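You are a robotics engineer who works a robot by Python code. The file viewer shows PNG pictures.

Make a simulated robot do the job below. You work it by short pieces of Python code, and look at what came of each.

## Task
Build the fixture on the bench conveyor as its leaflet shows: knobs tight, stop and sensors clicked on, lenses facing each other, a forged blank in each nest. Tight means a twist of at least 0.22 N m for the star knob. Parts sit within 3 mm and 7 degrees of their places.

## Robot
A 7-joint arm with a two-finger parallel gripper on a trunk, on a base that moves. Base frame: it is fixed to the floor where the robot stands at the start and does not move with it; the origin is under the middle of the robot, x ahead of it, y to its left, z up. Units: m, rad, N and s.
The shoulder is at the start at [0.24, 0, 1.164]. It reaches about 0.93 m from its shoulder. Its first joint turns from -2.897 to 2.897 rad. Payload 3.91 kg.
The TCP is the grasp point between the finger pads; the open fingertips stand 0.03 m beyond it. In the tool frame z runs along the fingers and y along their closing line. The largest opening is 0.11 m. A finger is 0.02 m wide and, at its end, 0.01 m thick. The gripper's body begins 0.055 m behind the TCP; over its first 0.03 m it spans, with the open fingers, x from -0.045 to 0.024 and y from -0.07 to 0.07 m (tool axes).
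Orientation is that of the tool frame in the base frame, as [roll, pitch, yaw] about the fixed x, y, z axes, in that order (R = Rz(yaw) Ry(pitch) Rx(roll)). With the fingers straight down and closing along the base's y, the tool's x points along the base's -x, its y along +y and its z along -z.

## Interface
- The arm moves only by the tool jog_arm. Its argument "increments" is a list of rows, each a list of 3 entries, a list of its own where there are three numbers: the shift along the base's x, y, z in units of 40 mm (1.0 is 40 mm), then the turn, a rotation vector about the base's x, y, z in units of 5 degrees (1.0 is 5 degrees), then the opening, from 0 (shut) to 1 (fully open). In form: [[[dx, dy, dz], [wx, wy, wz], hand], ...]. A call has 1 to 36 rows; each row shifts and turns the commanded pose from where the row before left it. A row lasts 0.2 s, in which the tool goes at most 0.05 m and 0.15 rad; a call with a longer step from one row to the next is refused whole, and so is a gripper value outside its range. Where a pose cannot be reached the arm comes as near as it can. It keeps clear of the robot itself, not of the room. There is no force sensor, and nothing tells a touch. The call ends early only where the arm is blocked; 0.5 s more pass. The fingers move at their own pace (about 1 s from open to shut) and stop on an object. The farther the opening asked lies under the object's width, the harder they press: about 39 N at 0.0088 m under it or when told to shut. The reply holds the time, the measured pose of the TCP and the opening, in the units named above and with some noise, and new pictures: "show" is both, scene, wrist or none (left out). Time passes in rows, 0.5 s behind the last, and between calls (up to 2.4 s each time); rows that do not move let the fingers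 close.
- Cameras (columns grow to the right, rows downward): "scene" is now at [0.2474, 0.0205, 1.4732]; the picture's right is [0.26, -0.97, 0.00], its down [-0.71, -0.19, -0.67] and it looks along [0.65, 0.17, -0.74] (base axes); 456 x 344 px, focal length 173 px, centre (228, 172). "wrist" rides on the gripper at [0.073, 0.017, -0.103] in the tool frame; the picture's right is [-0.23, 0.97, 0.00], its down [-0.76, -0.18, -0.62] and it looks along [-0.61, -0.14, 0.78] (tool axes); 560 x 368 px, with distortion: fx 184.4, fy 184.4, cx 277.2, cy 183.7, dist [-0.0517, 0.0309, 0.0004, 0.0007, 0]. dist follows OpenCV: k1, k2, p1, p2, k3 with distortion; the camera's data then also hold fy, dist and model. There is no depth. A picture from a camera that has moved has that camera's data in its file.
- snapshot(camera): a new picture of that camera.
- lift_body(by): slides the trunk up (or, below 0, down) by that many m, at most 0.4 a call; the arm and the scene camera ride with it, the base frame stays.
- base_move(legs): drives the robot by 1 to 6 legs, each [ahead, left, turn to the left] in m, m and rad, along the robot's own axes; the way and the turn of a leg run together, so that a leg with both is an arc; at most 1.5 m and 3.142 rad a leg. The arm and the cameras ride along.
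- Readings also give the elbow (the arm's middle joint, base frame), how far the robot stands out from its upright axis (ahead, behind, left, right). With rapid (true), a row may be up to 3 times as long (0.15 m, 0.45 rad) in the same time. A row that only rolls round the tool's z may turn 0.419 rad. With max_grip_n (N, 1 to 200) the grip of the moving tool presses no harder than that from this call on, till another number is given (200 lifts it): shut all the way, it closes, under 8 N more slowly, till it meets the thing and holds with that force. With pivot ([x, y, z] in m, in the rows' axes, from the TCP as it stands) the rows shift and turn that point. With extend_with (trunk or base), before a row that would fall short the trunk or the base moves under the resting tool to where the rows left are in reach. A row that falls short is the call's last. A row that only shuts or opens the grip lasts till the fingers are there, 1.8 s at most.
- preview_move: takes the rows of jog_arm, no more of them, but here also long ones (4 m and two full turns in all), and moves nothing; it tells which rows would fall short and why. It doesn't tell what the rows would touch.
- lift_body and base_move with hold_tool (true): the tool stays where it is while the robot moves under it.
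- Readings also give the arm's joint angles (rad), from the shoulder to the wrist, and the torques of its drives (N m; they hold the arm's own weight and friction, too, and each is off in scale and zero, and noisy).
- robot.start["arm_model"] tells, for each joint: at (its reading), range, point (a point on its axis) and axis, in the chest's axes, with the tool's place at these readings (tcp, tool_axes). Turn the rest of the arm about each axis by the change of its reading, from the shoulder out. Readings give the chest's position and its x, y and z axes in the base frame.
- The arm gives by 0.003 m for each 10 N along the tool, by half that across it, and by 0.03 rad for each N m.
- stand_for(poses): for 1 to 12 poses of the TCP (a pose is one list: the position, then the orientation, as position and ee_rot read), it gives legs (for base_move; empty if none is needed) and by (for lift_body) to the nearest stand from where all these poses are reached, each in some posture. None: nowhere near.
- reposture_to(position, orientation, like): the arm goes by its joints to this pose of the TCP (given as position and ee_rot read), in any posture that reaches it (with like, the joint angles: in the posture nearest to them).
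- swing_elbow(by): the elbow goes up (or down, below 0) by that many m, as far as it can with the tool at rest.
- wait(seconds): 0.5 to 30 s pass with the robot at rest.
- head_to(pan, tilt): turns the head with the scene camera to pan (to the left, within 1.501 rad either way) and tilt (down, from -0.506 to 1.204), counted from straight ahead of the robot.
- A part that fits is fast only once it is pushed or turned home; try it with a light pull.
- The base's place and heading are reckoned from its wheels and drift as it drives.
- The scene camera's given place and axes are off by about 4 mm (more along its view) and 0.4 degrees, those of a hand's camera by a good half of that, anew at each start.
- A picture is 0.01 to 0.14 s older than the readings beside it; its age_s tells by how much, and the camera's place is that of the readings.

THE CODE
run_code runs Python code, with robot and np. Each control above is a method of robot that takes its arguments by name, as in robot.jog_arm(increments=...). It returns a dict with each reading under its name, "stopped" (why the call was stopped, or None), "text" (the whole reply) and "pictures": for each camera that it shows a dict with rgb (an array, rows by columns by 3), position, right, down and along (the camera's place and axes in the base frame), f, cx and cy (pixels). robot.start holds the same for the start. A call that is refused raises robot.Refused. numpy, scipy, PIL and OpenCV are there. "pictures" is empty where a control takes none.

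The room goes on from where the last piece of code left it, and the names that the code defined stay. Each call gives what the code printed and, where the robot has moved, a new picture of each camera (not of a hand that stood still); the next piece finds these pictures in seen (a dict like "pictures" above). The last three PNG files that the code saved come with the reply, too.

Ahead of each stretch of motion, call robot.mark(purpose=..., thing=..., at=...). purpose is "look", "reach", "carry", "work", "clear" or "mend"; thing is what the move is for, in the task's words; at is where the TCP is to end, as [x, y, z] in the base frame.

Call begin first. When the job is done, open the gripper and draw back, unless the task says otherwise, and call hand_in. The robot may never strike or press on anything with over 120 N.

Request:
begin()

```text
The code runs in /workdir/runs/start0.
time_s: 0.0
position: [0.4088, 0.2552, 1.1796]
ee_rot: [3.141, 0.0, -3.14]
opening: 0.11
joint angles: [0.246, 1.883, -1.012, 2.239, 2.171, -1.777, 2.147]
joint torques: [-1.14, 9.12, 6.97, -4.06, 0.03, -0.03, 0.08]
elbow: [0.5732, -0.0528, 1.2922]
trunk travel left (down, up): [-0.679, 0.004]
robot x, y, heading: [0.0013, -0.0011, -0.001]
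stands out: [0.651, 0.34, 0.34, 0.34]
chest position: [0.1416, 0.0003, 1.1641]
chest axes: [[1.0, 0.0, 0.0], [0.0, 1.0, 0.0], [0.0, 0.0, 1.0]]
head pan, tilt: [0.258, 0.831]
at 0 s; pictures: scene, wrist
```

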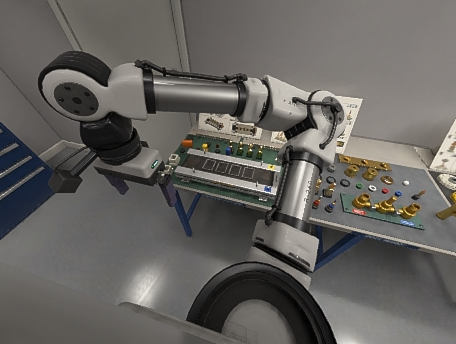

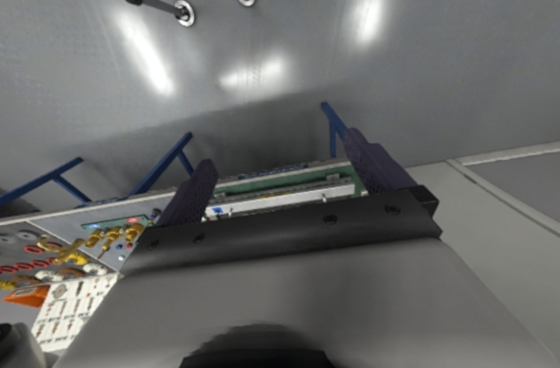

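```python
import cv2, json
from PIL import Image
s=robot.start
for k,v in s.items():
    if k not in('pictures',): print(k, v)
for c,p in s['pictures'].items():
    print(c,{k:v for k,v in p.items() if k!='rgb'})
def big(img,name,box=None,sc=3):
    if box is not None:
        x0,y0,x1,y1=box; img=img[y0:y1,x0:x1]
    im=cv2.resize(img,None,fx=sc,fy=sc,interpolation=cv2.INTER_CUBIC)
    Image.fromarray(im).save(name)
big(s['pictures']['scene']['rgb'],'a.png',sc=3)
big(s['pictures']['scene']['rgb'],'b.png',(150,90,330,220),sc=7)
print([m for m in dir(robot) if not m.startswith('_')])
```

```text
stopped None
text time_s: 0.0
position: [0.4088, 0.2552, 1.1796]
ee_rot: [3.141, 0.0, -3.14]
opening: 0.11
joint angles: [0.246, 1.883, -1.012, 2.239, 2.171, -1.777, 2.147]
joint torques: [-1.14, 9.12, 6.97, -4.06, 0.03, -0.03, 0.08]
elbow: [0.5732, -0.0528, 1.2922]
trunk travel left (down, up): [-0.679, 0.004]
robot x, y, heading: [0.0013, -0.0011, -0.001]
stands out: [0.651, 0.34, 0.34, 0.34]
chest position: [0.1416, 0.0003, 1.1641]
chest axes: [[1.0, 0.0, 0.0], [0.0, 1.0, 0.0], [0.0, 0.0, 1.0]]
head pan, tilt: [0.258, 0.831]
time_s 0.0
position [0.4088, 0.2552, 1.1796]
ee_rot [3.141, 0.0, -3.14]
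opening 0.11
joint angles [0.246, 1.883, -1.012, 2.239, 2.171, -1.777, 2.147]
joint torques [-1.14, 9.12, 6.97, -4.06, 0.03, -0.03, 0.08]
elbow [0.5732, -0.0528, 1.2922]
trunk travel left (down, up) [-0.679, 0.004]
robot x, y, heading [0.0013, -0.0011, -0.001]
stands out [0.651, 0.34, 0.34, 0.34]
chest position [0.1416, 0.0003, 1.1641]
chest axes [[1.0, 0.0, 0.0], [0.0, 1.0, 0.0], [0.0, 0.0, 1.0]]
head pan, tilt [0.258, 0.831]
arm_model {'at': [0.24609, 1.88286, -1.01299, 2.23908, 2.17136, -1.77727, 2.1471], 'range': [[-2.86234, 2.86234], [-1.15192, 2.16421], [-2.56563, 2.56563], [0.03491, 2.56563], [-2.86234, 2.86234], [-2.00713, 2.00713], [-3.00197, 3.00197]], 'point': [[0.1, 0.0, 0.1], [0.1, 0.0, 0.0], [0.1997, -0.025, 0.0332], [0.434, -0.0531, 0.1283], [0.3992, 0.0539, 0.1714], [0.2687, 0.2548, 0.2217], [0.2686, 0.2548, 0.1517]], 'axis': [[0.0, 0.0, -1.0], [-0.2437, -0.9699, 0.0], [0.923, -0.2319, 0.307], [-0.3816, -0.4499, 0.8074], [-0.5333, 0.8206, 0.2052], [0.8385, 0.5449, 0.0001], [0.0, 0.0002, -1.0]], 'slides': [False, False, False, False, False, False, False], 'tcp': [0.2686, 0.2548, 0.0167], 'tool_axes': [[-1.0, 0.0, 0.0], [0.0, 1.0, 0.0002], [0.0, 0.0002, -1.0]]}
scene {'position': array([0.2474, 0.0205, 1.4732]), 'right': array([ 0.2557, -0.9668,  0.    ]), 'down': array([-0.7136, -0.1887, -0.6746]), 'along': array([ 0.6522,  0.1725, -0.7382]), 'f': 172.6, 'cx': 228.0, 'cy': 172.0, 'age_s': 0.036}
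wrist {'position': array([0.3365, 0.2715, 1.2829]), 'right': array([0.2258, 0.9741, 0.0015]), 'down': array([ 0.7618, -0.1775,  0.623 ]), 'along': array([ 0.6072, -0.1395, -0.7822]), 'f': 184.4, 'cx': 277.2, 'cy': 183.7, 'fy': 184.4, 'dist': array([-0.0517,  0.0309,  0.0004,  0.0007,  0.    ]), 'model': 'radial', 'age_s': 0.04}
['Refused', 'start']
at 0 s; pictures: a.png, b.png
```

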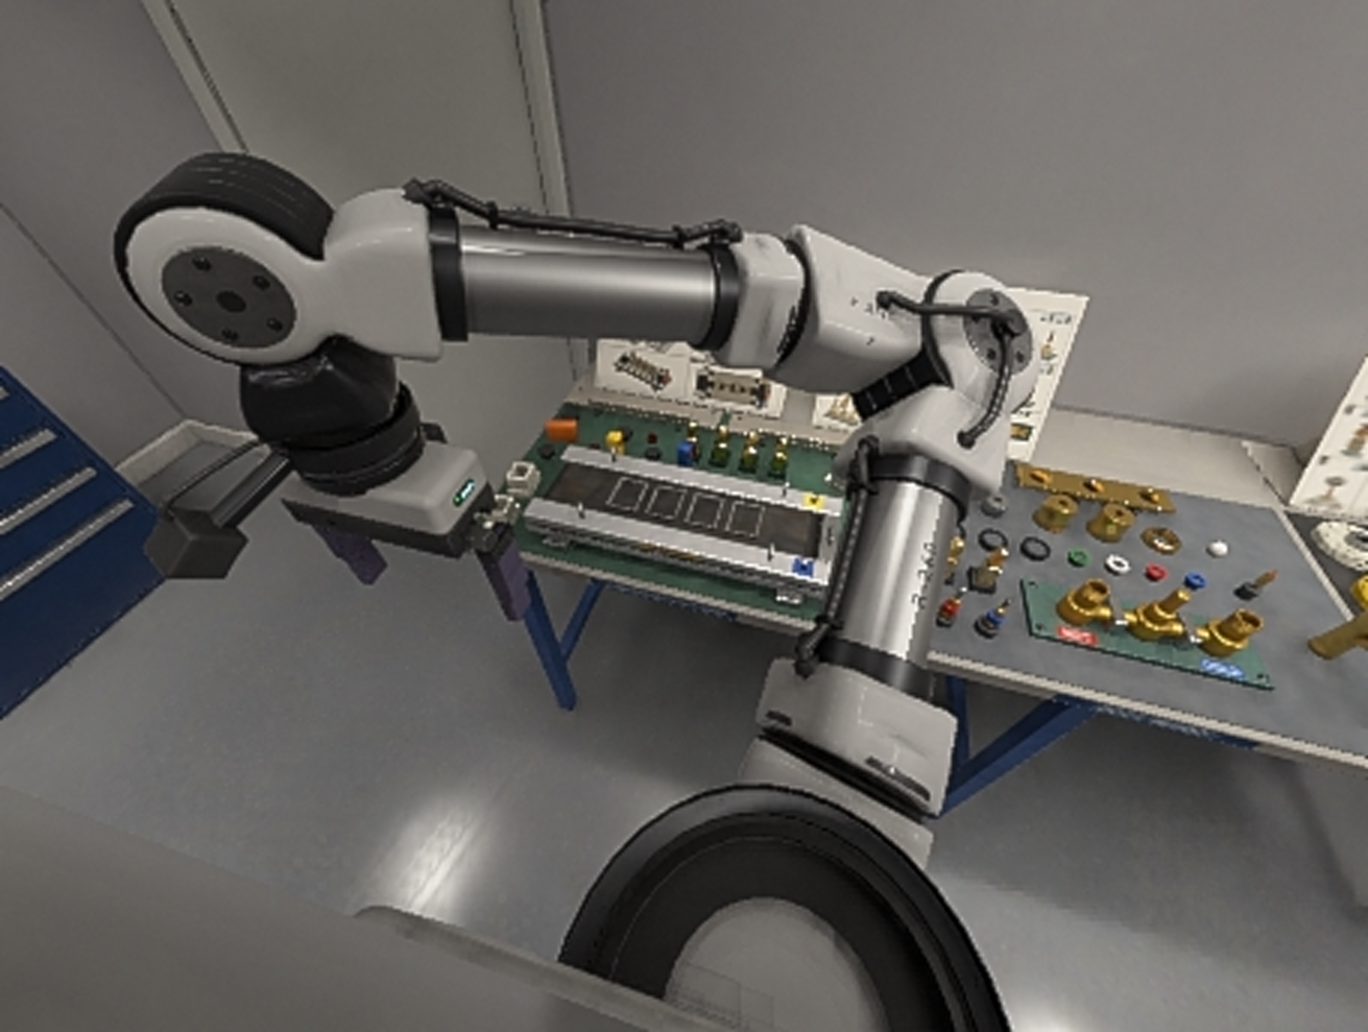

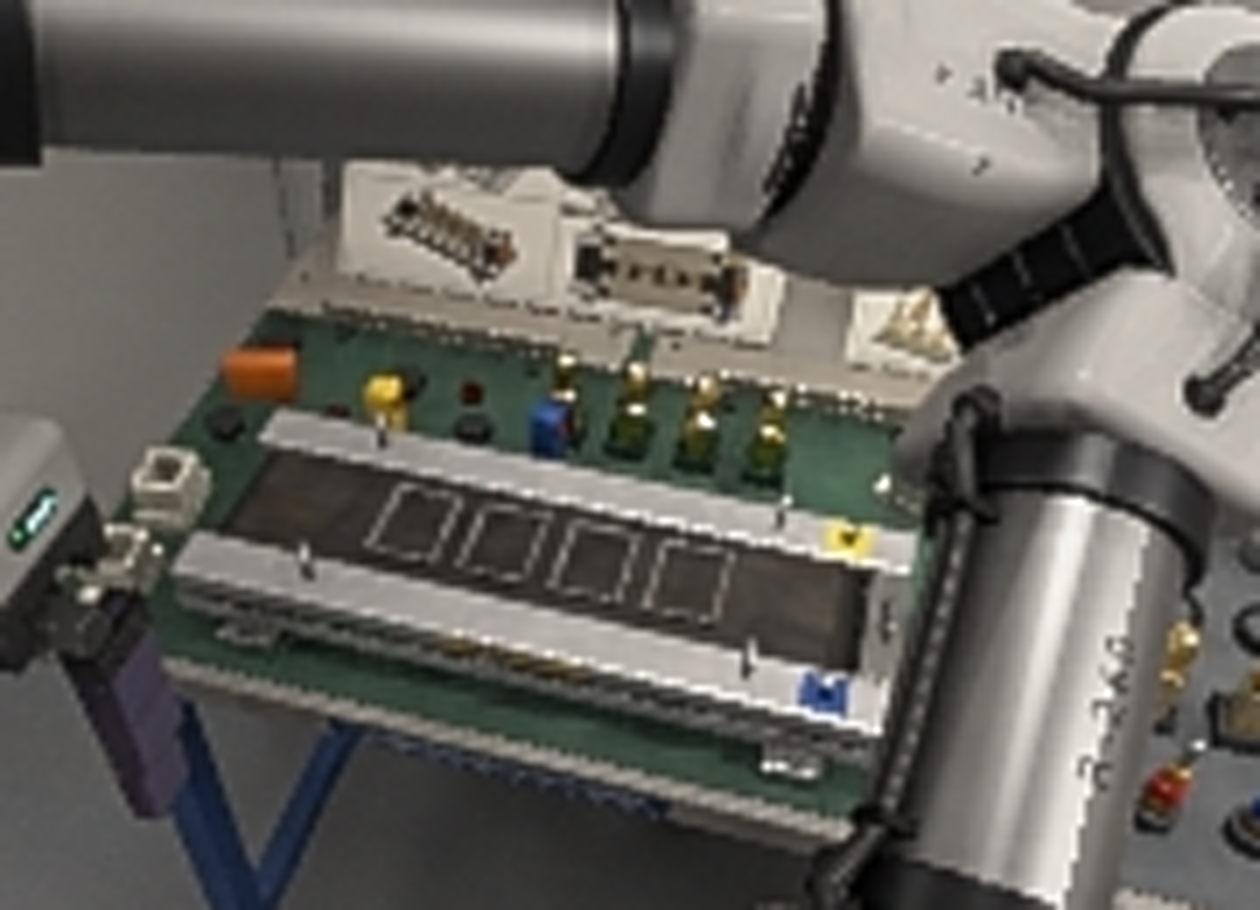

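```python
from scipy.spatial.transform import Rotation as Rot
def camR(p): return np.array([p['right'],p['down'],p['along']],float).T
def Kmat(p): return np.array([[p['f'],0,p['cx']],[0,p.get('fy',p['f']),p['cy']],[0,0,1.]])
def ray(p,uv):
    uv=np.atleast_2d(np.array(uv,float))
    if 'dist' in p:
        n=cv2.undistortPointsIter(uv[:,None,:],Kmat(p),np.array(p['dist'],float),None,None,(3,50,1e-9))[:,0,:]
    else:
        n=(uv-[p['cx'],p['cy']])/p['f']
    d=np.c_[n,np.ones(len(n))]@camR(p).T
    return d/np.linalg.norm(d,axis=1,keepdims=True)
def onz(p,uv,z):
    d=ray(p,uv); o=np.array(p['position'])
    r=o+d*((z-o[2])/d[:,2:3])
    return r[0] if np.ndim(uv)==1 else r
def proj(p,X):
    X2=np.atleast_2d(np.array(X,float))
    c=(X2-np.array(p['position']))@camR(p)
    x=c[:,0]/c[:,2]; y=c[:,1]/c[:,2]
    if 'dist' in p:
        k1,k2,p1,p2,k3=p['dist']; r2=x*x+y*y; rad=1+k1*r2+k2*r2*r2+k3*r2**3
        x,y=x*rad+2*p1*x*y+p2*(r2+2*x*x), y*rad+p1*(r2+2*y*y)+2*p2*x*y
    r=np.c_[x*p['f']+p['cx'],y*p.get('fy',p['f'])+p['cy']]
    return r[0] if np.ndim(X)==1 else r
S0=s['pictures']['scene']; W0=s['pictures']['wrist']
print('foot',onz(S0,[188.5,236],0))
for z in (0.7,0.75,0.8,0.85,0.9):
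    print(z,onz(S0,[[172,187],[310,221],[455,255],[189,134],[420,167]],z).round(3).tolist())
print('foot wrist',onz(W0,[[324,104],[190,135],[80,160]],0))
big(W0['rgb'],'a.png',(0,80,400,330),sc=4)
r=robot.snapshot(camera='scene')
print(r.keys(), r['text'])
d=r['pictures']['scene']['rgb'].astype(float)-S0['rgb']
print(d.std(), d.mean())
```

```text
foot [0.73791911 0.50312691 0.        ]
0.7 [[0.74, 0.476, 0.7], [0.722, -0.263, 0.7], [0.717, -0.845, 0.7], [1.233, 0.588, 0.7], [1.277, -0.945, 0.7]]
0.75 [[0.708, 0.447, 0.75], [0.692, -0.244, 0.75], [0.687, -0.789, 0.75], [1.169, 0.551, 0.75], [1.211, -0.883, 0.75]]
0.8 [[0.676, 0.417, 0.8], [0.661, -0.226, 0.8], [0.656, -0.733, 0.8], [1.105, 0.514, 0.8], [1.144, -0.82, 0.8]]
0.85 [[0.644, 0.388, 0.85], [0.63, -0.208, 0.85], [0.626, -0.677, 0.85], [1.042, 0.478, 0.85], [1.078, -0.758, 0.85]]
0.9 [[0.612, 0.358, 0.9], [0.599, -0.189, 0.9], [0.596, -0.621, 0.9], [0.978, 0.441, 0.9], [1.011, -0.695, 0.9]]
foot wrist [[ 0.7405668   0.50023784  0.        ]
 [ 0.7347099  -0.48378307  0.        ]
 [ 0.72276539 -1.47539789  0.        ]]
dict_keys(['stopped', 'text', 'taken', 'pictures']) taken
1.08378809238638 -0.0006884944920440637
at 0 s; pictures: a.png
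```

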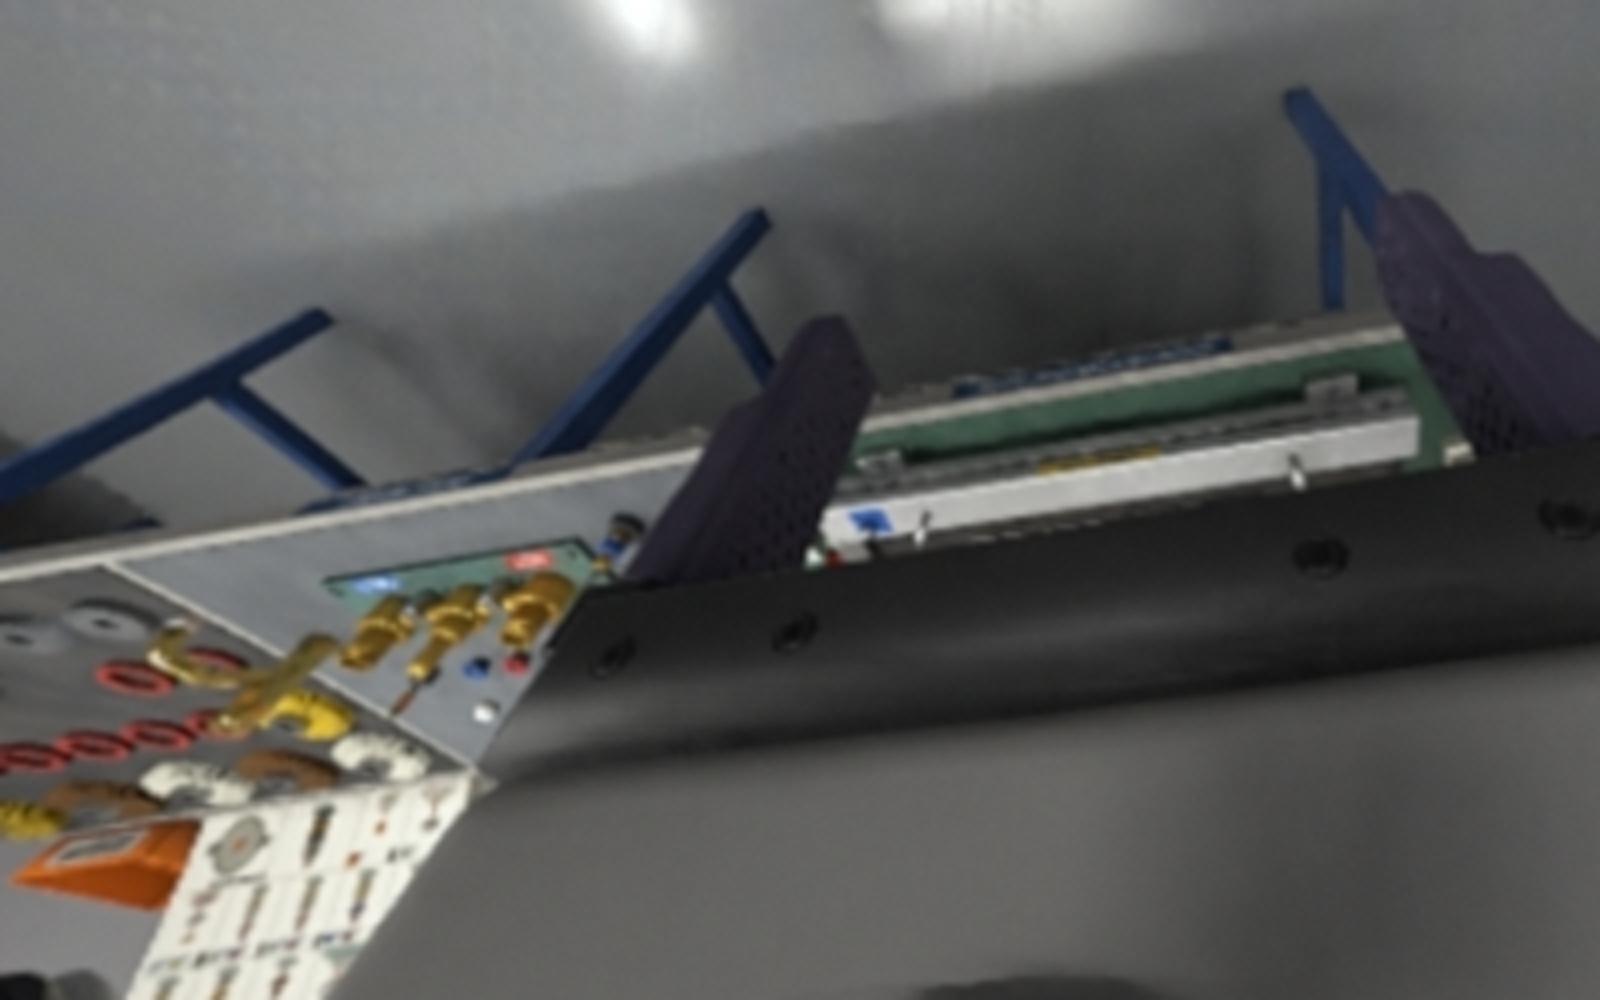

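```python
def tri(obs):
    A=np.zeros((3,3)); b=np.zeros(3)
    for p,uv in obs:
        d=ray(p,uv)[0]; M=np.eye(3)-np.outer(d,d); A+=M; b+=M@np.array(p['position'])
    X=np.linalg.solve(A,b)
    return X,[np.round(proj(p,X)-uv,1).tolist() for p,uv in obs]
def U(x,y,x0,y0,sc): return np.array([x0+(x+.5)/sc-.5,y0+(y+.5)/sc-.5])
print(tri([(S0,U(824,692,150,90,7)),(W0,U(870,520,0,80,4))]))
print(tri([(S0,U(307,575,150,90,7)),(W0,U(1294,457,0,80,4))]))
print(tri([(S0,U(746,676,150,90,7)),(W0,U(927,513,0,80,4))]))
print(tri([(S0,U(1077,637,0,0,3)),(W0,U(528,560,0,80,4))]))
print(tri([(S0,U(1222,668,0,0,3)),(W0,U(378,584,0,80,4))]))
print(tri([(S0,U(1217,548,0,0,3)),(W0,U(485,712,0,80,4))]))
```

```text
(array([ 0.74060041, -0.03073756,  0.85083324]), [[-0.0, 0.9], [0.4, 1.1]])
(array([0.74999618, 0.32717677, 0.85124718]), [[0.0, 0.9], [0.6, 1.3]])
(array([0.74358416, 0.01953566, 0.84904763]), [[-0.0, 0.6], [0.3, 0.8]])
(array([ 0.75954083, -0.43377282,  0.79933609]), [[0.0, 0.1], [0.1, 0.1]])
(array([ 0.76060044, -0.62095607,  0.79532487]), [[0.0, 0.2], [0.1, 0.2]])
(array([ 1.00268289, -0.70104377,  0.79760333]), [[0.0, 0.2], [0.1, 0.2]])
at 0 s; pictures: none, as the robot has not moved
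```

```python
AM=s['arm_model']
def fk(q,chest=None,full=False):
    T=np.eye(4); pts=[]; axs=[]
    for i in range(7):
        a=np.array(AM['axis'][i]); a=a/np.linalg.norm(a); p=np.array(AM['point'][i])
        pts.append(T[:3,:3]@p+T[:3,3]); axs.append(T[:3,:3]@a)
        R=Rot.from_rotvec(a*(q[i]-AM['at'][i])).as_matrix()
        M=np.eye(4); M[:3,:3]=R; M[:3,3]=p-R@p
        T=T@M
    P=T[:3,:3]@np.array(AM['tcp'])+T[:3,3]; R=T[:3,:3]@np.array(AM['tool_axes']).T
    if chest is not None: P=P+chest; pts=[x+chest for x in pts]
    if full: return P,R,np.array(pts),np.array(axs)
    return P,R
np.set_printoptions(precision=4,suppress=True,linewidth=150)
for x in fk(np.zeros(7),full=True): print(x)
poses=[[x,y,0.86,np.pi,0,np.pi] for x in (0.73,1.06) for y in (-0.08,0.52)]
try:
    r=robot.stand_for(poses=poses); print(r['text'])
except Exception as e: print(e)
for nm,uv,z in [('stop',U(260,372,150,90,7),0.82),('yellow',U(385,400,150,90,7),0.82),('blue',U(550,430,150,90,7),0.82),('blank',U(765,465,150,90,7),0.80),('nest',U(170,485,150,90,7),0.81),('nest2',U(120,555,150,90,7),0.81),('leafL',U(338,272,150,90,7),0.795),('leafR',U(778,342,150,90,7),0.795),('knob',U(228,425,150,90,7),0.81),('convc',U(178,570,150,90,7),0.85),('convc2',U(275,412,150,90,7),0.85),('convc3',U(912,540,150,90,7),0.85)]:
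    print(nm,onz(S0,uv,z))
```

```text
[ 0.1     0.0001 -0.925 ]
[[-1.      0.     -0.0001]
 [ 0.      1.     -0.    ]
 [ 0.0001 -0.     -1.    ]]
[[ 0.1     0.      0.1   ]
 [ 0.1     0.      0.    ]
 [ 0.1     0.     -0.108 ]
 [ 0.1352  0.     -0.36  ]
 [ 0.0999  0.0001 -0.4752]
 [ 0.1     0.     -0.72  ]
 [ 0.1     0.0001 -0.79  ]]
[[ 0.      0.     -1.    ]
 [-0.0001 -1.      0.    ]
 [-0.      0.     -1.    ]
 [-0.0001 -1.     -0.    ]
 [-0.0001  0.     -1.    ]
 [-0.0001 -1.      0.    ]
 [-0.0001 -0.     -1.    ]]
legs: [[0.375, 0.15, 0.0]]
by: 0.0
stop [0.9932 0.4769 0.82  ]
yellow [0.985 0.359 0.82 ]
blue [0.9833 0.2143 0.82  ]
blank [1.0087 0.0376 0.8   ]
nest [0.8522 0.4938 0.81  ]
nest2 [0.7722 0.4949 0.81  ]
leafL [1.1881 0.485  0.795 ]
leafR [1.1854 0.0495 0.795 ]
knob [0.9316 0.4804 0.81  ]
convc [0.7378 0.4198 0.85  ]
convc2 [0.9146 0.4232 0.85  ]
convc3 [ 0.8996 -0.0769  0.85  ]
at 0 s; pictures: scene, wrist
```

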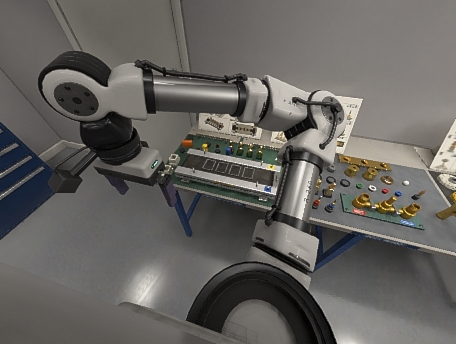

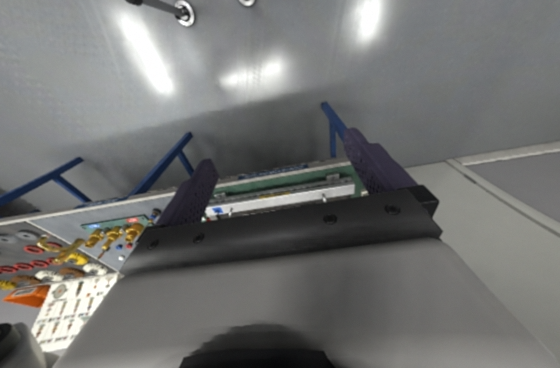

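```python
LOG=[]
def keep(r):
    global last
    last=r; LOG.append(r); return r
def brief(r):
    print('stopped',r['stopped'],'t',r.get('time_s'),'pos',r.get('position'),'rot',r.get('ee_rot'),'open',r.get('opening'))
    print(' q',r.get('joint angles'),'tq',r.get('joint torques'),'elbow',r.get('elbow'),'chest',r.get('chest position'))
robot.mark(purpose='reach',thing='bench conveyor',at=[0.63,0.455,1.18])
r=keep(robot.base_move(legs=[[0.22,0.2,0.0]])); print(r['text'])
robot.mark(purpose='look',thing='bench conveyor and leaflet',at=[0.63,0.455,1.18])
r=keep(robot.head_to(pan=0.0,tilt=0.9)); brief(r)
S1=r['pictures']['scene']
big(S1['rgb'],'a.png',sc=3)
```

```text
time_s: 2.5
position: [0.6331, 0.4528, 1.1801]
ee_rot: [3.141, 0.0, 3.141]
opening: 0.11
joint angles: [0.246, 1.883, -1.012, 2.239, 2.171, -1.777, 2.147]
joint torques: [-1.17, 9.25, 6.89, -4.03, 0.06, -0.04, 0.08]
elbow: [0.7972, 0.1463, 1.292]
trunk travel left (down, up): [-0.679, 0.004]
robot x, y, heading: [0.2226, 0.1994, -0.002]
stands out: [0.652, 0.34, 0.34, 0.34]
chest position: [0.3638, 0.1988, 1.1635]
chest axes: [[1.0, -0.0024, -0.0003], [0.0024, 1.0, -0.0003], [0.0003, 0.0003, 1.0]]
head pan, tilt: [0.258, 0.831]
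stopped None t 3.6 pos [0.6332, 0.4527, 1.1803] rot [3.141, 0.0, 3.141] open 0.11
 q [0.246, 1.883, -1.012, 2.239, 2.171, -1.777, 2.147] tq [-1.22, 9.11, 6.97, -3.99, 0.04, -0.04, 0.09] elbow [0.797, 0.1456, 1.2909] chest [0.3638, 0.1988, 1.1635]
at 4 s; pictures: scene, wrist, a.png
```

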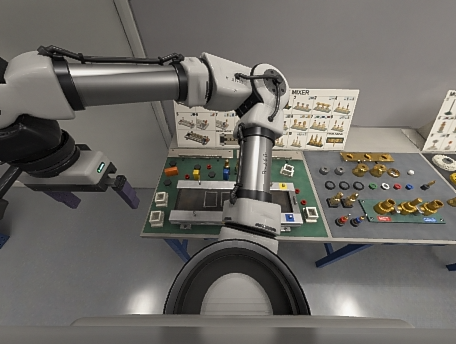

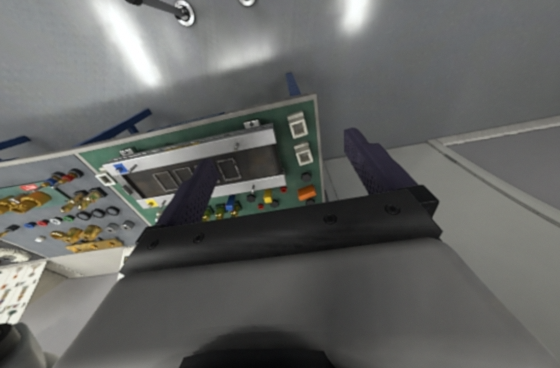

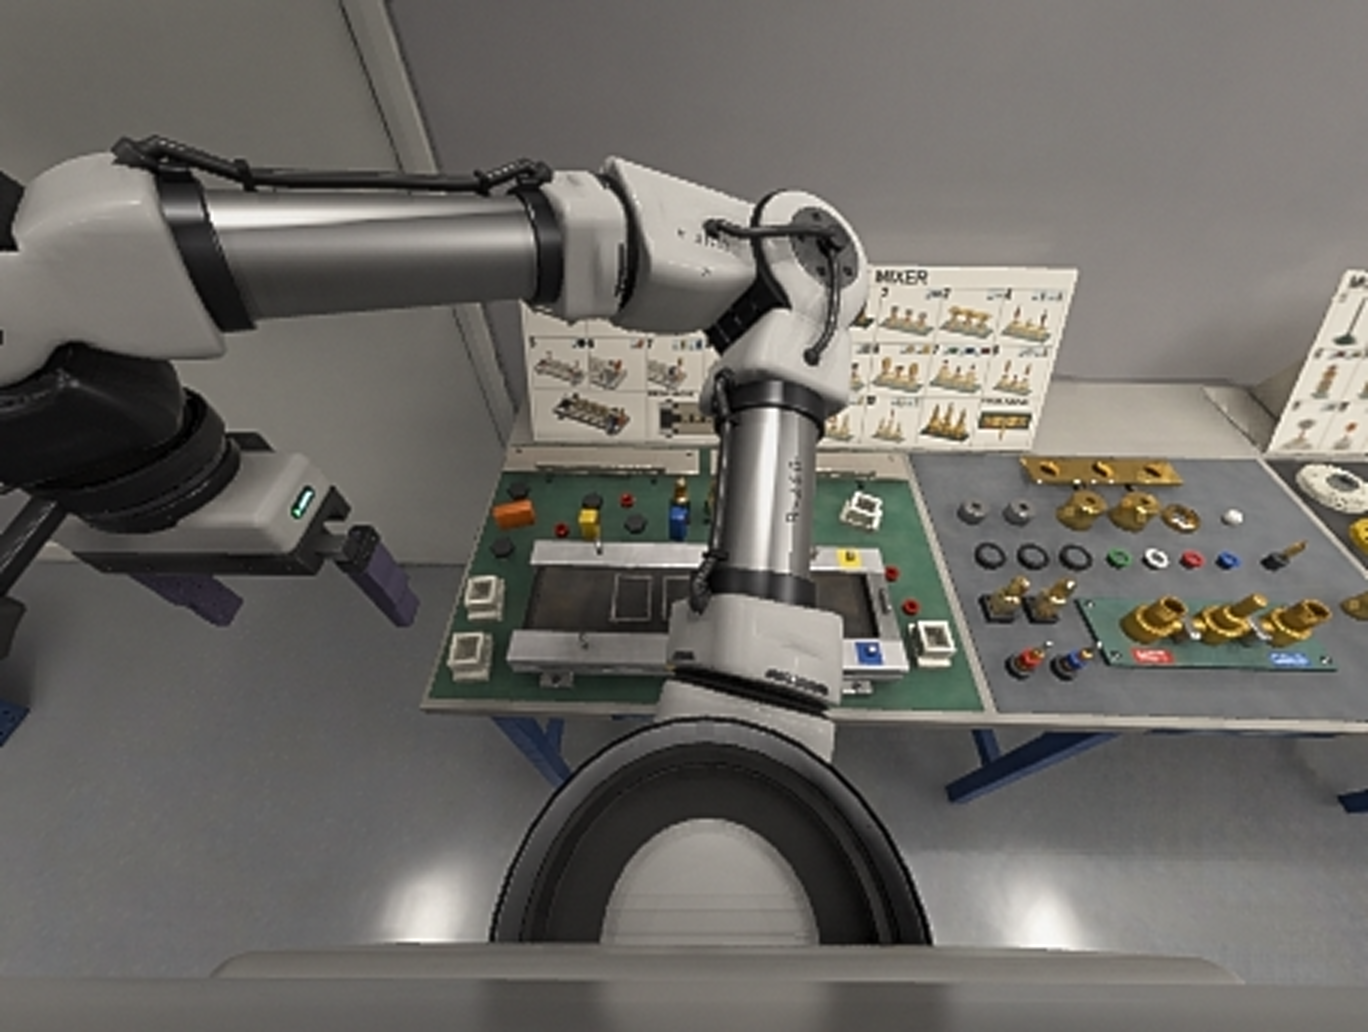

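```python
def avg(cam,n=6):
    ps=[robot.snapshot(camera=cam)['pictures'][cam] for i in range(n)]
    p=dict(ps[0]); p['f32']=np.mean([x['rgb'].astype(np.float32) for x in ps],0); p['rgb']=np.clip(p['f32']+.5,0,255).astype(np.uint8)
    for k in('position','right','down','along'): p[k]=np.mean([x[k] for x in ps],0)
    if n>1: p['sd']=np.std([x['position'] for x in ps],0)
    return p
def big(img,name,box=None,sc=3,gam=1.0):
    if box is not None:
        x0,y0,x1,y1=box; img=img[y0:y1,x0:x1]
    im=cv2.resize(img.astype(np.float32),None,fx=sc,fy=sc,interpolation=cv2.INTER_LANCZOS4)
    im=255*np.clip(im/255,0,1)**gam
    Image.fromarray(im.astype(np.uint8)).save(name)
S1=avg('scene'); W1=avg('wrist'); print(S1['sd'],W1['sd'],S1['position'])
big(S1['f32'],'a.png',(135,90,335,245),7)
big(W1['f32'][::-1,::-1],'b.png',(230,135,490,290),6)
print(onz(S1,[[178,148],[240,148]],0.795))
```

```text
[0. 0. 0.] [0. 0. 0.] [0.4702 0.1988 1.4677]
[[1.175  0.4771 0.795 ]
 [1.1744 0.1306 0.795 ]]
at 4 s; pictures: a.png, b.png
```

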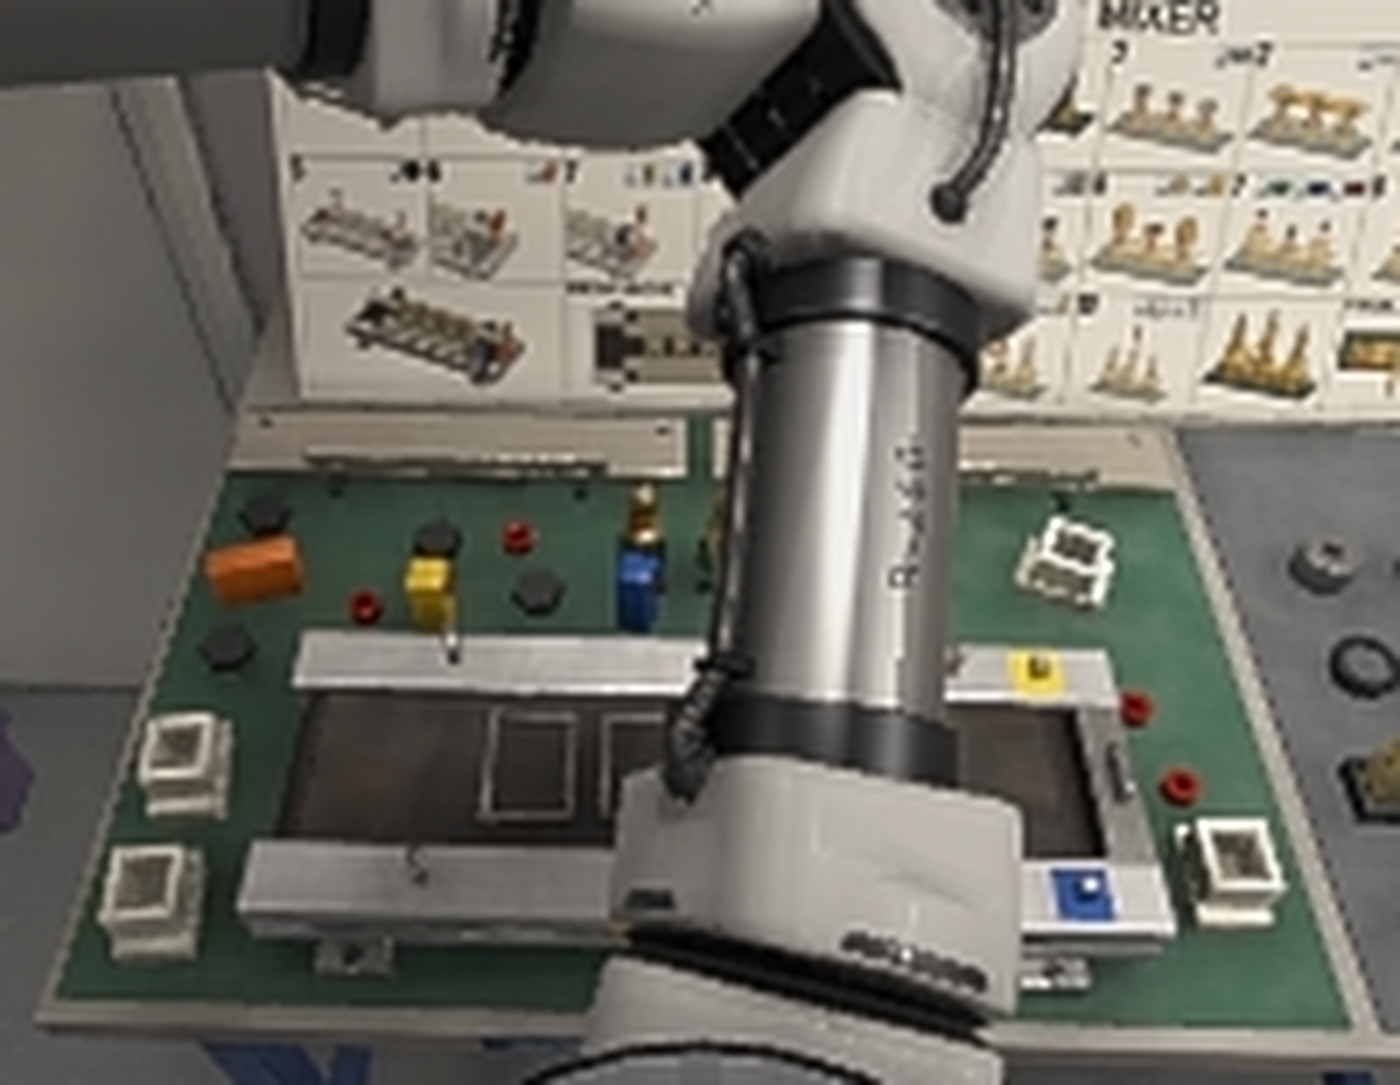

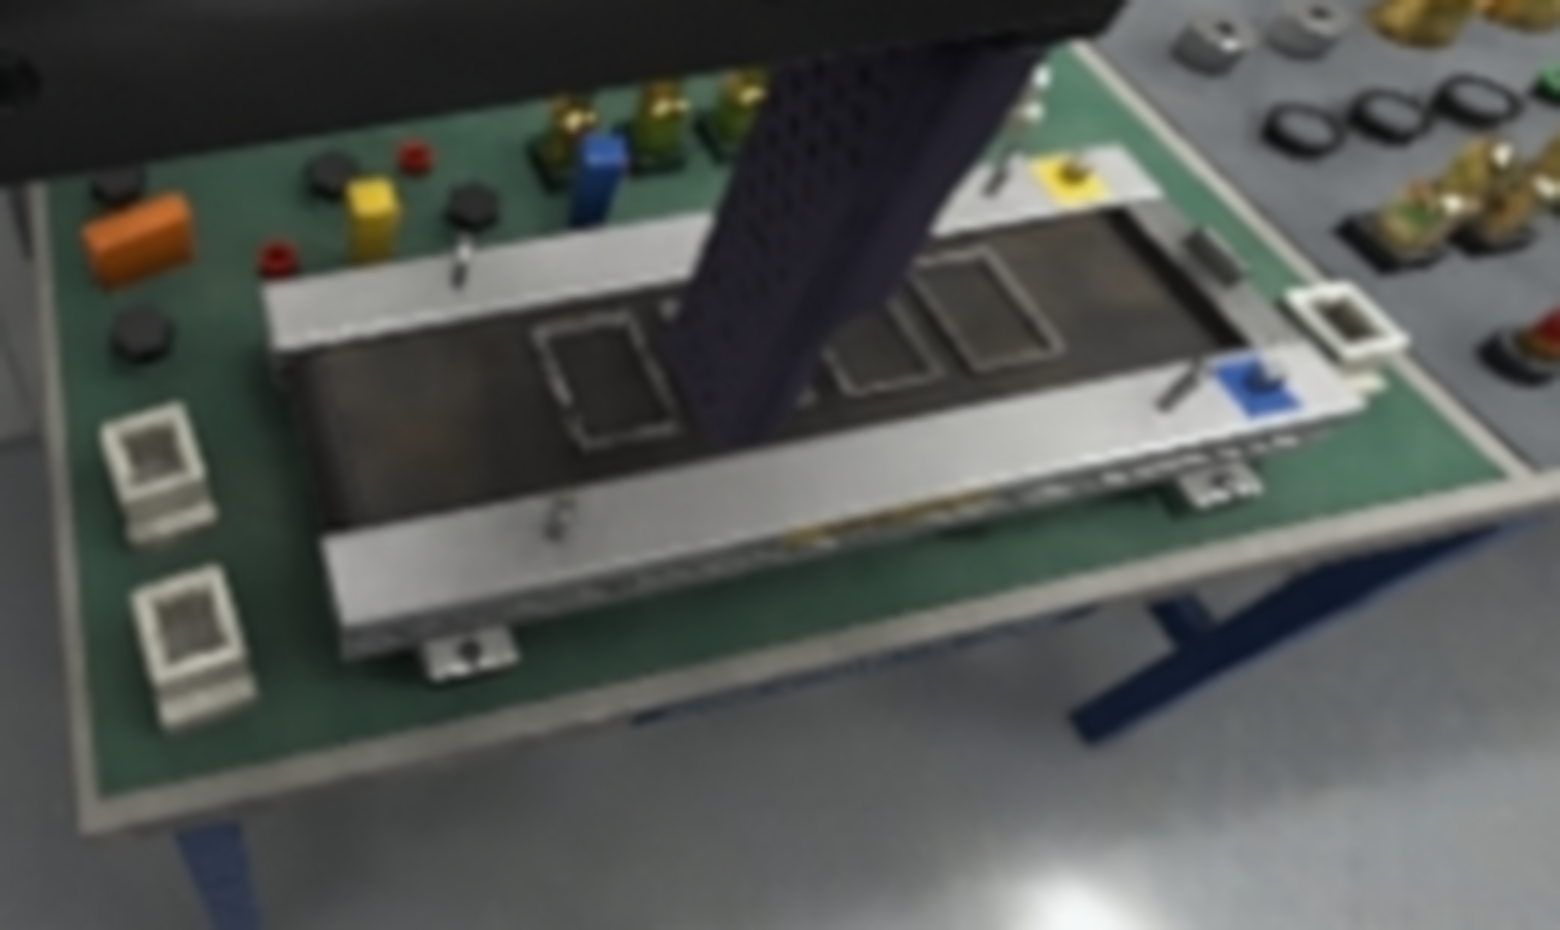

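```python
def eul(r): return Rot.from_euler('xyz',r).as_matrix()
def Rdown(yaw_deg=0,pitch_deg=0,roll_deg=0):
    # yaw 0: tool x = -X, closing along Y. pitch>0 : fingers point toward -tool x (forward at yaw 0)
    R0=np.diag([-1.,1,-1])
    return Rot.from_euler('z',yaw_deg,degrees=True).as_matrix()@Rot.from_euler('y',-pitch_deg,degrees=True).as_matrix()@Rot.from_euler('x',roll_deg,degrees=True).as_matrix()@R0
def meas(r=None):
    r=r or last
    return np.array(r['position']),eul(r['ee_rot'])
class C: pass
cmd=C(); cmd.p,cmd.R=meas(); cmd.R=Rdown(-0.14); cmd.g=1.0
def plan(wps,v=0.04,w=0.12,ease=True,start=None):
    """wps: list of (pos,R,opening m or None). returns rows"""
    p,R,g=(cmd.p.copy(),cmd.R.copy(),cmd.g) if start is None else start
    P=[p];RR=[R];G=[g];L=[0]
    for wp in wps:
        pp=np.array(wp[0],float) if wp[0] is not None else P[-1]
        Rr=wp[1] if len(wp)>1 and wp[1] is not None else RR[-1]
        gg=wp[2]/0.11 if len(wp)>2 and wp[2] is not None else G[-1]
        vv=wp[3] if len(wp)>3 else v
        rv=Rot.from_matrix(Rr@RR[-1].T).as_rotvec()
        L.append(L[-1]+max(np.linalg.norm(pp-P[-1])/vv,np.linalg.norm(rv)/w,1e-6)); P.append(pp);RR.append(Rr);G.append(gg)
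    tot=L[-1]
    if ease and tot>2.5:
        n=int(np.ceil(tot+1.0)); st=np.ones(n); st[0]=0.5; st[-1]=0.5
    else:
        n=max(1,int(np.ceil(tot-1e-6))); st=np.ones(n)
    ss=np.cumsum(st)/st.sum()*tot
    rows=[]
    for x in ss:
        i=min(max(np.searchsorted(L,x-1e-9),1),len(L)-1); a=np.clip((x-L[i-1])/(L[i]-L[i-1]),0,1)
        pn=P[i-1]+a*(P[i]-P[i-1]); rv=Rot.from_matrix(RR[i]@RR[i-1].T).as_rotvec()
        Rn=Rot.from_rotvec(a*rv).as_matrix()@RR[i-1]; gn=G[i-1]+a*(G[i]-G[i-1])
        rows.append([((pn-p)/0.04).tolist(),(Rot.from_matrix(Rn@R.T).as_rotvec()/np.radians(5)).tolist(),float(np.clip(gn,0,1))])
        p,R=pn,Rn
    return rows
def apply(rows):
    for d,w,g in rows:
        cmd.p=cmd.p+np.array(d)*0.04; cmd.R=Rot.from_rotvec(np.array(w)*np.radians(5)).as_matrix()@cmd.R; cmd.g=g
def run(rows,quiet=False,**kw):
    for i in range(0,len(rows),36):
        ch=rows[i:i+36]
        r=keep(robot.jog_arm(increments=ch,**kw)); apply(ch)
        if r['stopped']:
            print('STOPPED',r['text']); break
    p,R=meas(r)
    if not quiet:
        print('t',r['time_s'],'pos',p,'err mm',((p-cmd.p)*1e3).round(1),'rot err deg',np.degrees(Rot.from_matrix(R@cmd.R.T).as_rotvec()).round(2),'open',r['opening'])
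        print('   q',r['joint angles'],'tq',r['joint torques'],'elb',r['elbow'],'chz',r['chest position'][2])
    return r
def go(wps,v=0.04,w=0.12,ease=True,**kw): return run(plan(wps,v,w,ease),**kw)
def prev(wps,**kw):
    r=robot.preview_move(increments=plan(wps,**kw)[:36]); print(r['text']); return r
# leaflet lean from the mixer leaflet
b=onz(S1,U(1032,452,0,0,3),0.795); d=ray(S1,U(1078,268,0,0,3))[0]; t=(b[1]-S1['position'][1])/d[1]; print(b,S1['position']+t*d)
print(Rdown(0,50))
prev([([0.86,0.34,1.12],Rdown(0,18)),([1.09,0.27,1.06],Rdown(0,48))])
```

```text
[ 1.1549 -0.4411  0.795 ] [ 1.3087 -0.4411  1.0597]
[[-0.6428  0.      0.766 ]
 [ 0.      1.      0.    ]
 [-0.766   0.     -0.6428]]
every row is in reach
at 4 s; pictures: scene, wrist
```

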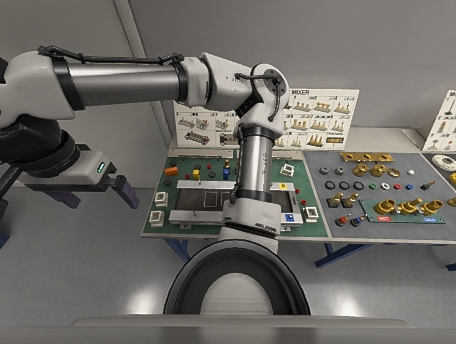

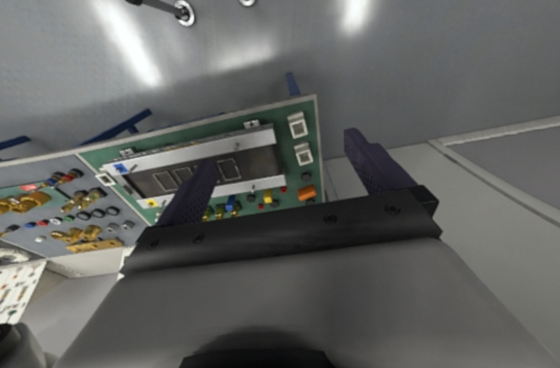

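```python
robot.mark(purpose='look',thing='leaflet',at=[1.19,0.25,1.02])
go([([0.90,0.27,1.08],Rdown(0,12))])
W2=avg('wrist'); 
go([([1.07,0.26,1.04],Rdown(0,32))])
W3=avg('wrist'); S3=avg('scene')
big(W2['f32'][::-1,::-1],'a.png',(0,110,560,368),3)
big(W3['f32'][::-1,::-1],'b.png',(0,110,560,368),3)
```

```text
t 6.2 pos [0.9    0.27   1.0813] err mm [0.  0.  1.3] rot err deg [0.09 0.25 0.17] open 0.11
   q [0.885, 1.7, -1.316, 2.105, 1.62, -1.653, 1.225] tq [-1.53, 11.94, 8.99, -1.42, -0.26, 0.02, 0.13] elb [0.7167, -0.0529, 1.2167] chz 1.164
t 7.8 pos [1.0705 0.2607 1.0406] err mm [0.5 0.7 0.6] rot err deg [0.17 0.09 0.37] open 0.11
   q [0.773, 1.627, -1.489, 1.791, 1.166, -1.346, 1.056] tq [-0.77, 14.61, 10.42, -0.27, -0.55, 0.34, 0.12] elb [0.7451, -0.0283, 1.1905] chz 1.1657
at 8 s; pictures: scene, wrist, a.png, b.png
```

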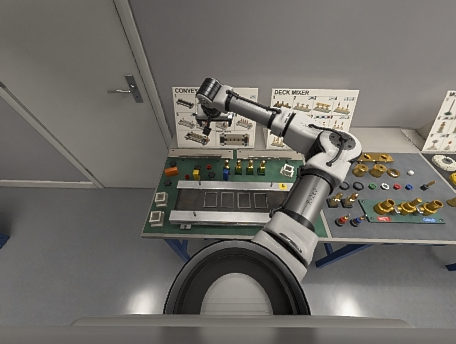

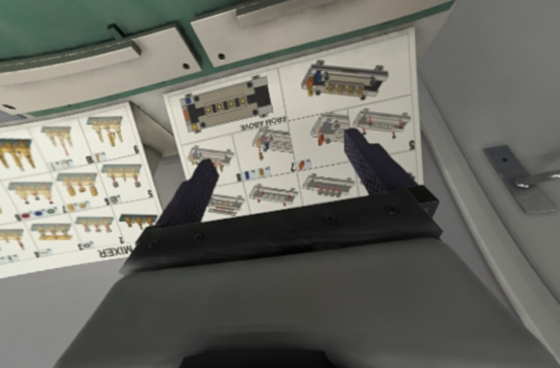

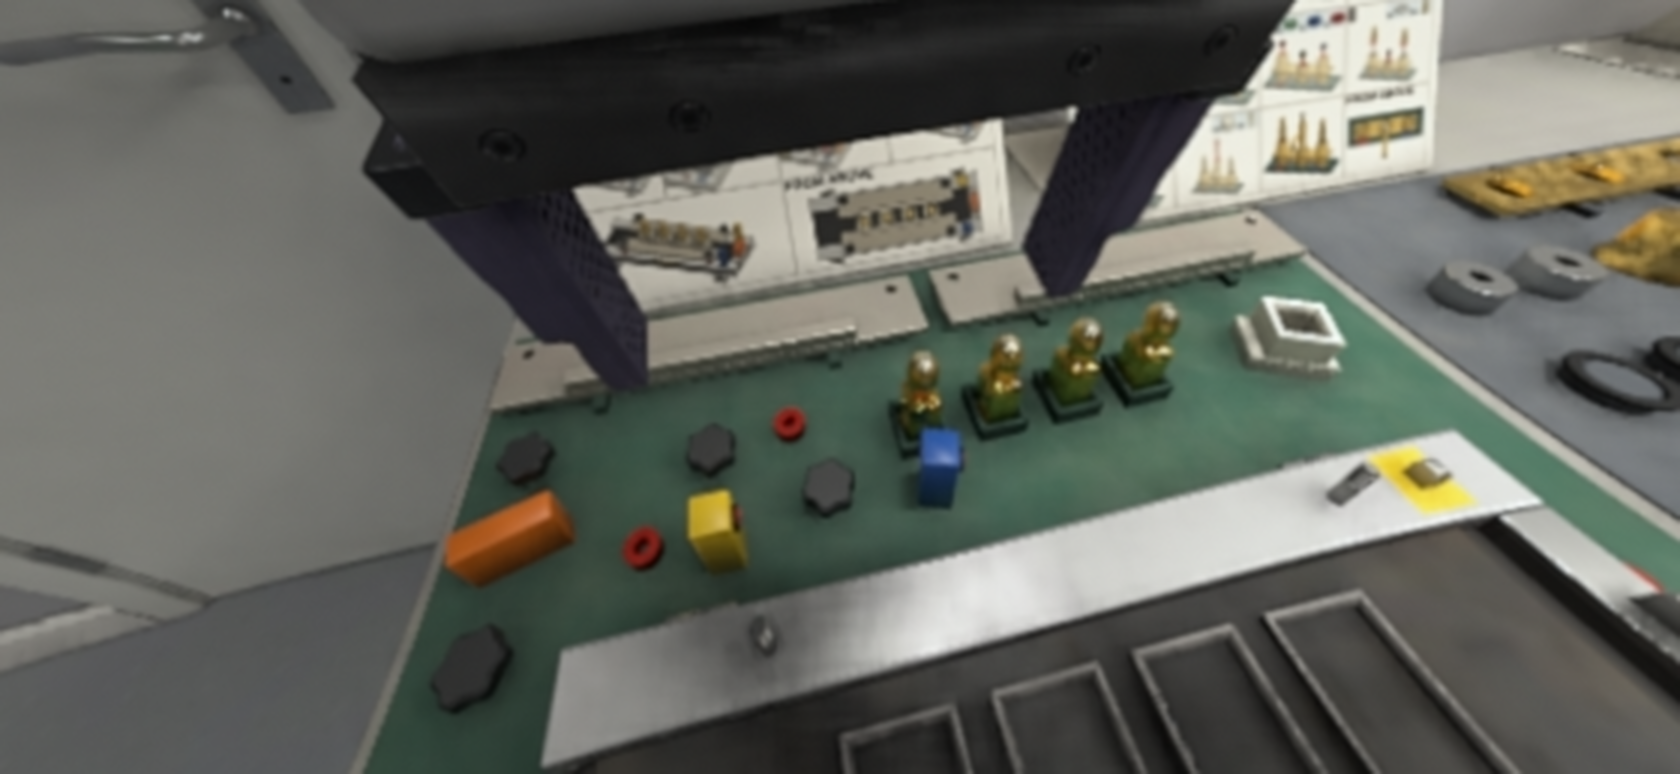

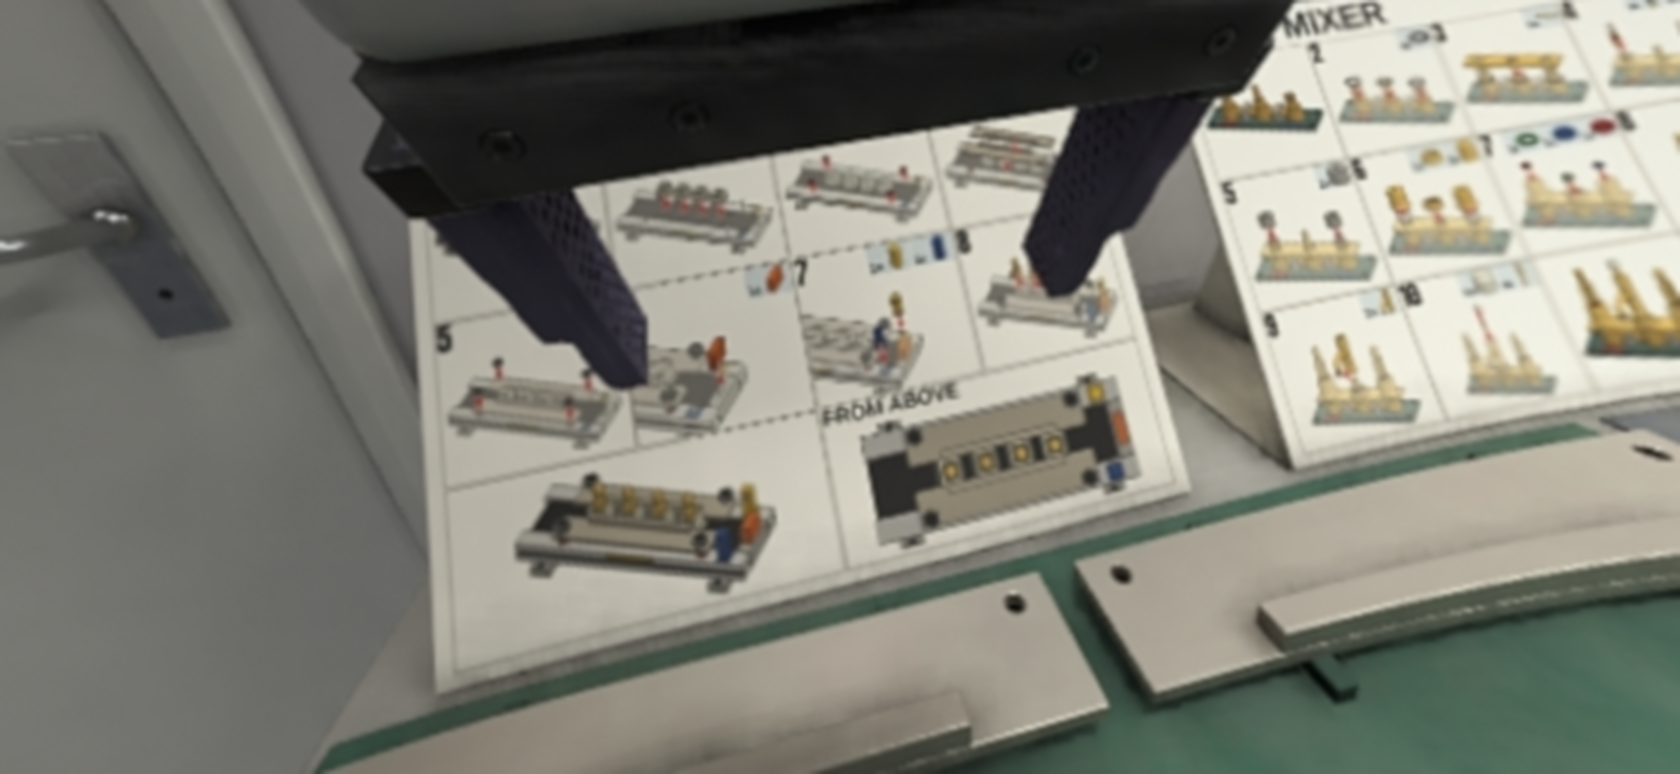

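```python
def UF(x,y,x0,y0,sc): # for flipped wrist crops
    u=U(x,y,x0,y0,sc); return np.array([559-u[0],367-u[1]])
big(S3['f32'],'a.png',(135,80,335,245),7)
A,e=tri([(W2,UF(1014,240,0,110,3)),(W3,UF(1191,491,0,110,3))]);print(A,e)
B,e=tri([(S3,np.array([177.3,147.7])),(W3,UF(437,692,0,110,3))]);print(B,e)
Cc,e=tri([(S3,np.array([171.5,87])),(S1,np.array([171.5,87]))]) if 0 else (0,0)
for a,b in [((783,181),(822,408)),((974,203),(1121,428)),((738,244),(750,527))]:
    print(tri([(W2,UF(*a,0,110,3)),(W3,UF(*b,0,110,3))]))
for a,b in [((890,289),(1015,602)),((953,277),(1121,573))]:
    print('hole',tri([(W2,UF(*a,0,110,3)),(W3,UF(*b,0,110,3))]))
def warp(p,O,ex,ey,w,h,res):
    xs=np.arange(0,w,res); ys=np.arange(0,h,res)
    X=np.array(O)[None,None]+xs[None,:,None]*np.array(ex)+ys[:,None,None]*np.array(ey)
    uv=proj(p,X.reshape(-1,3)).reshape(len(ys),len(xs),2).astype(np.float32)
    src=p.get('f32',p['rgb']).astype(np.float32)
    return cv2.remap(src,uv[...,0],uv[...,1],cv2.INTER_LANCZOS4)
def save(im,name,gam=1.0): Image.fromarray((255*np.clip(im/255,0,1)**gam).astype(np.uint8)).save(name)
```

```text
[1.1746 0.0508 0.7888] [[0.2, -0.4], [-0.2, 0.6]]
[1.1653 0.4765 0.8081] [[-0.0, -0.0], [-0.1, -0.0]]
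(array([1.2568, 0.2656, 0.8492]), [[0.1, -0.0], [-0.1, 0.0]])
(array([1.1943, 0.089 , 0.8314]), [[-0.1, 0.2], [0.1, -0.3]])
(array([1.1782, 0.3162, 0.8469]), [[0.1, 0.0], [-0.2, -0.0]])
hole (array([1.1322, 0.1914, 0.8027]), [[-0.1, 0.0], [0.2, -0.1]])
hole (array([1.1297, 0.1334, 0.8045]), [[-0.0, 0.0], [0.1, -0.1]])
at 8 s; pictures: a.png
```

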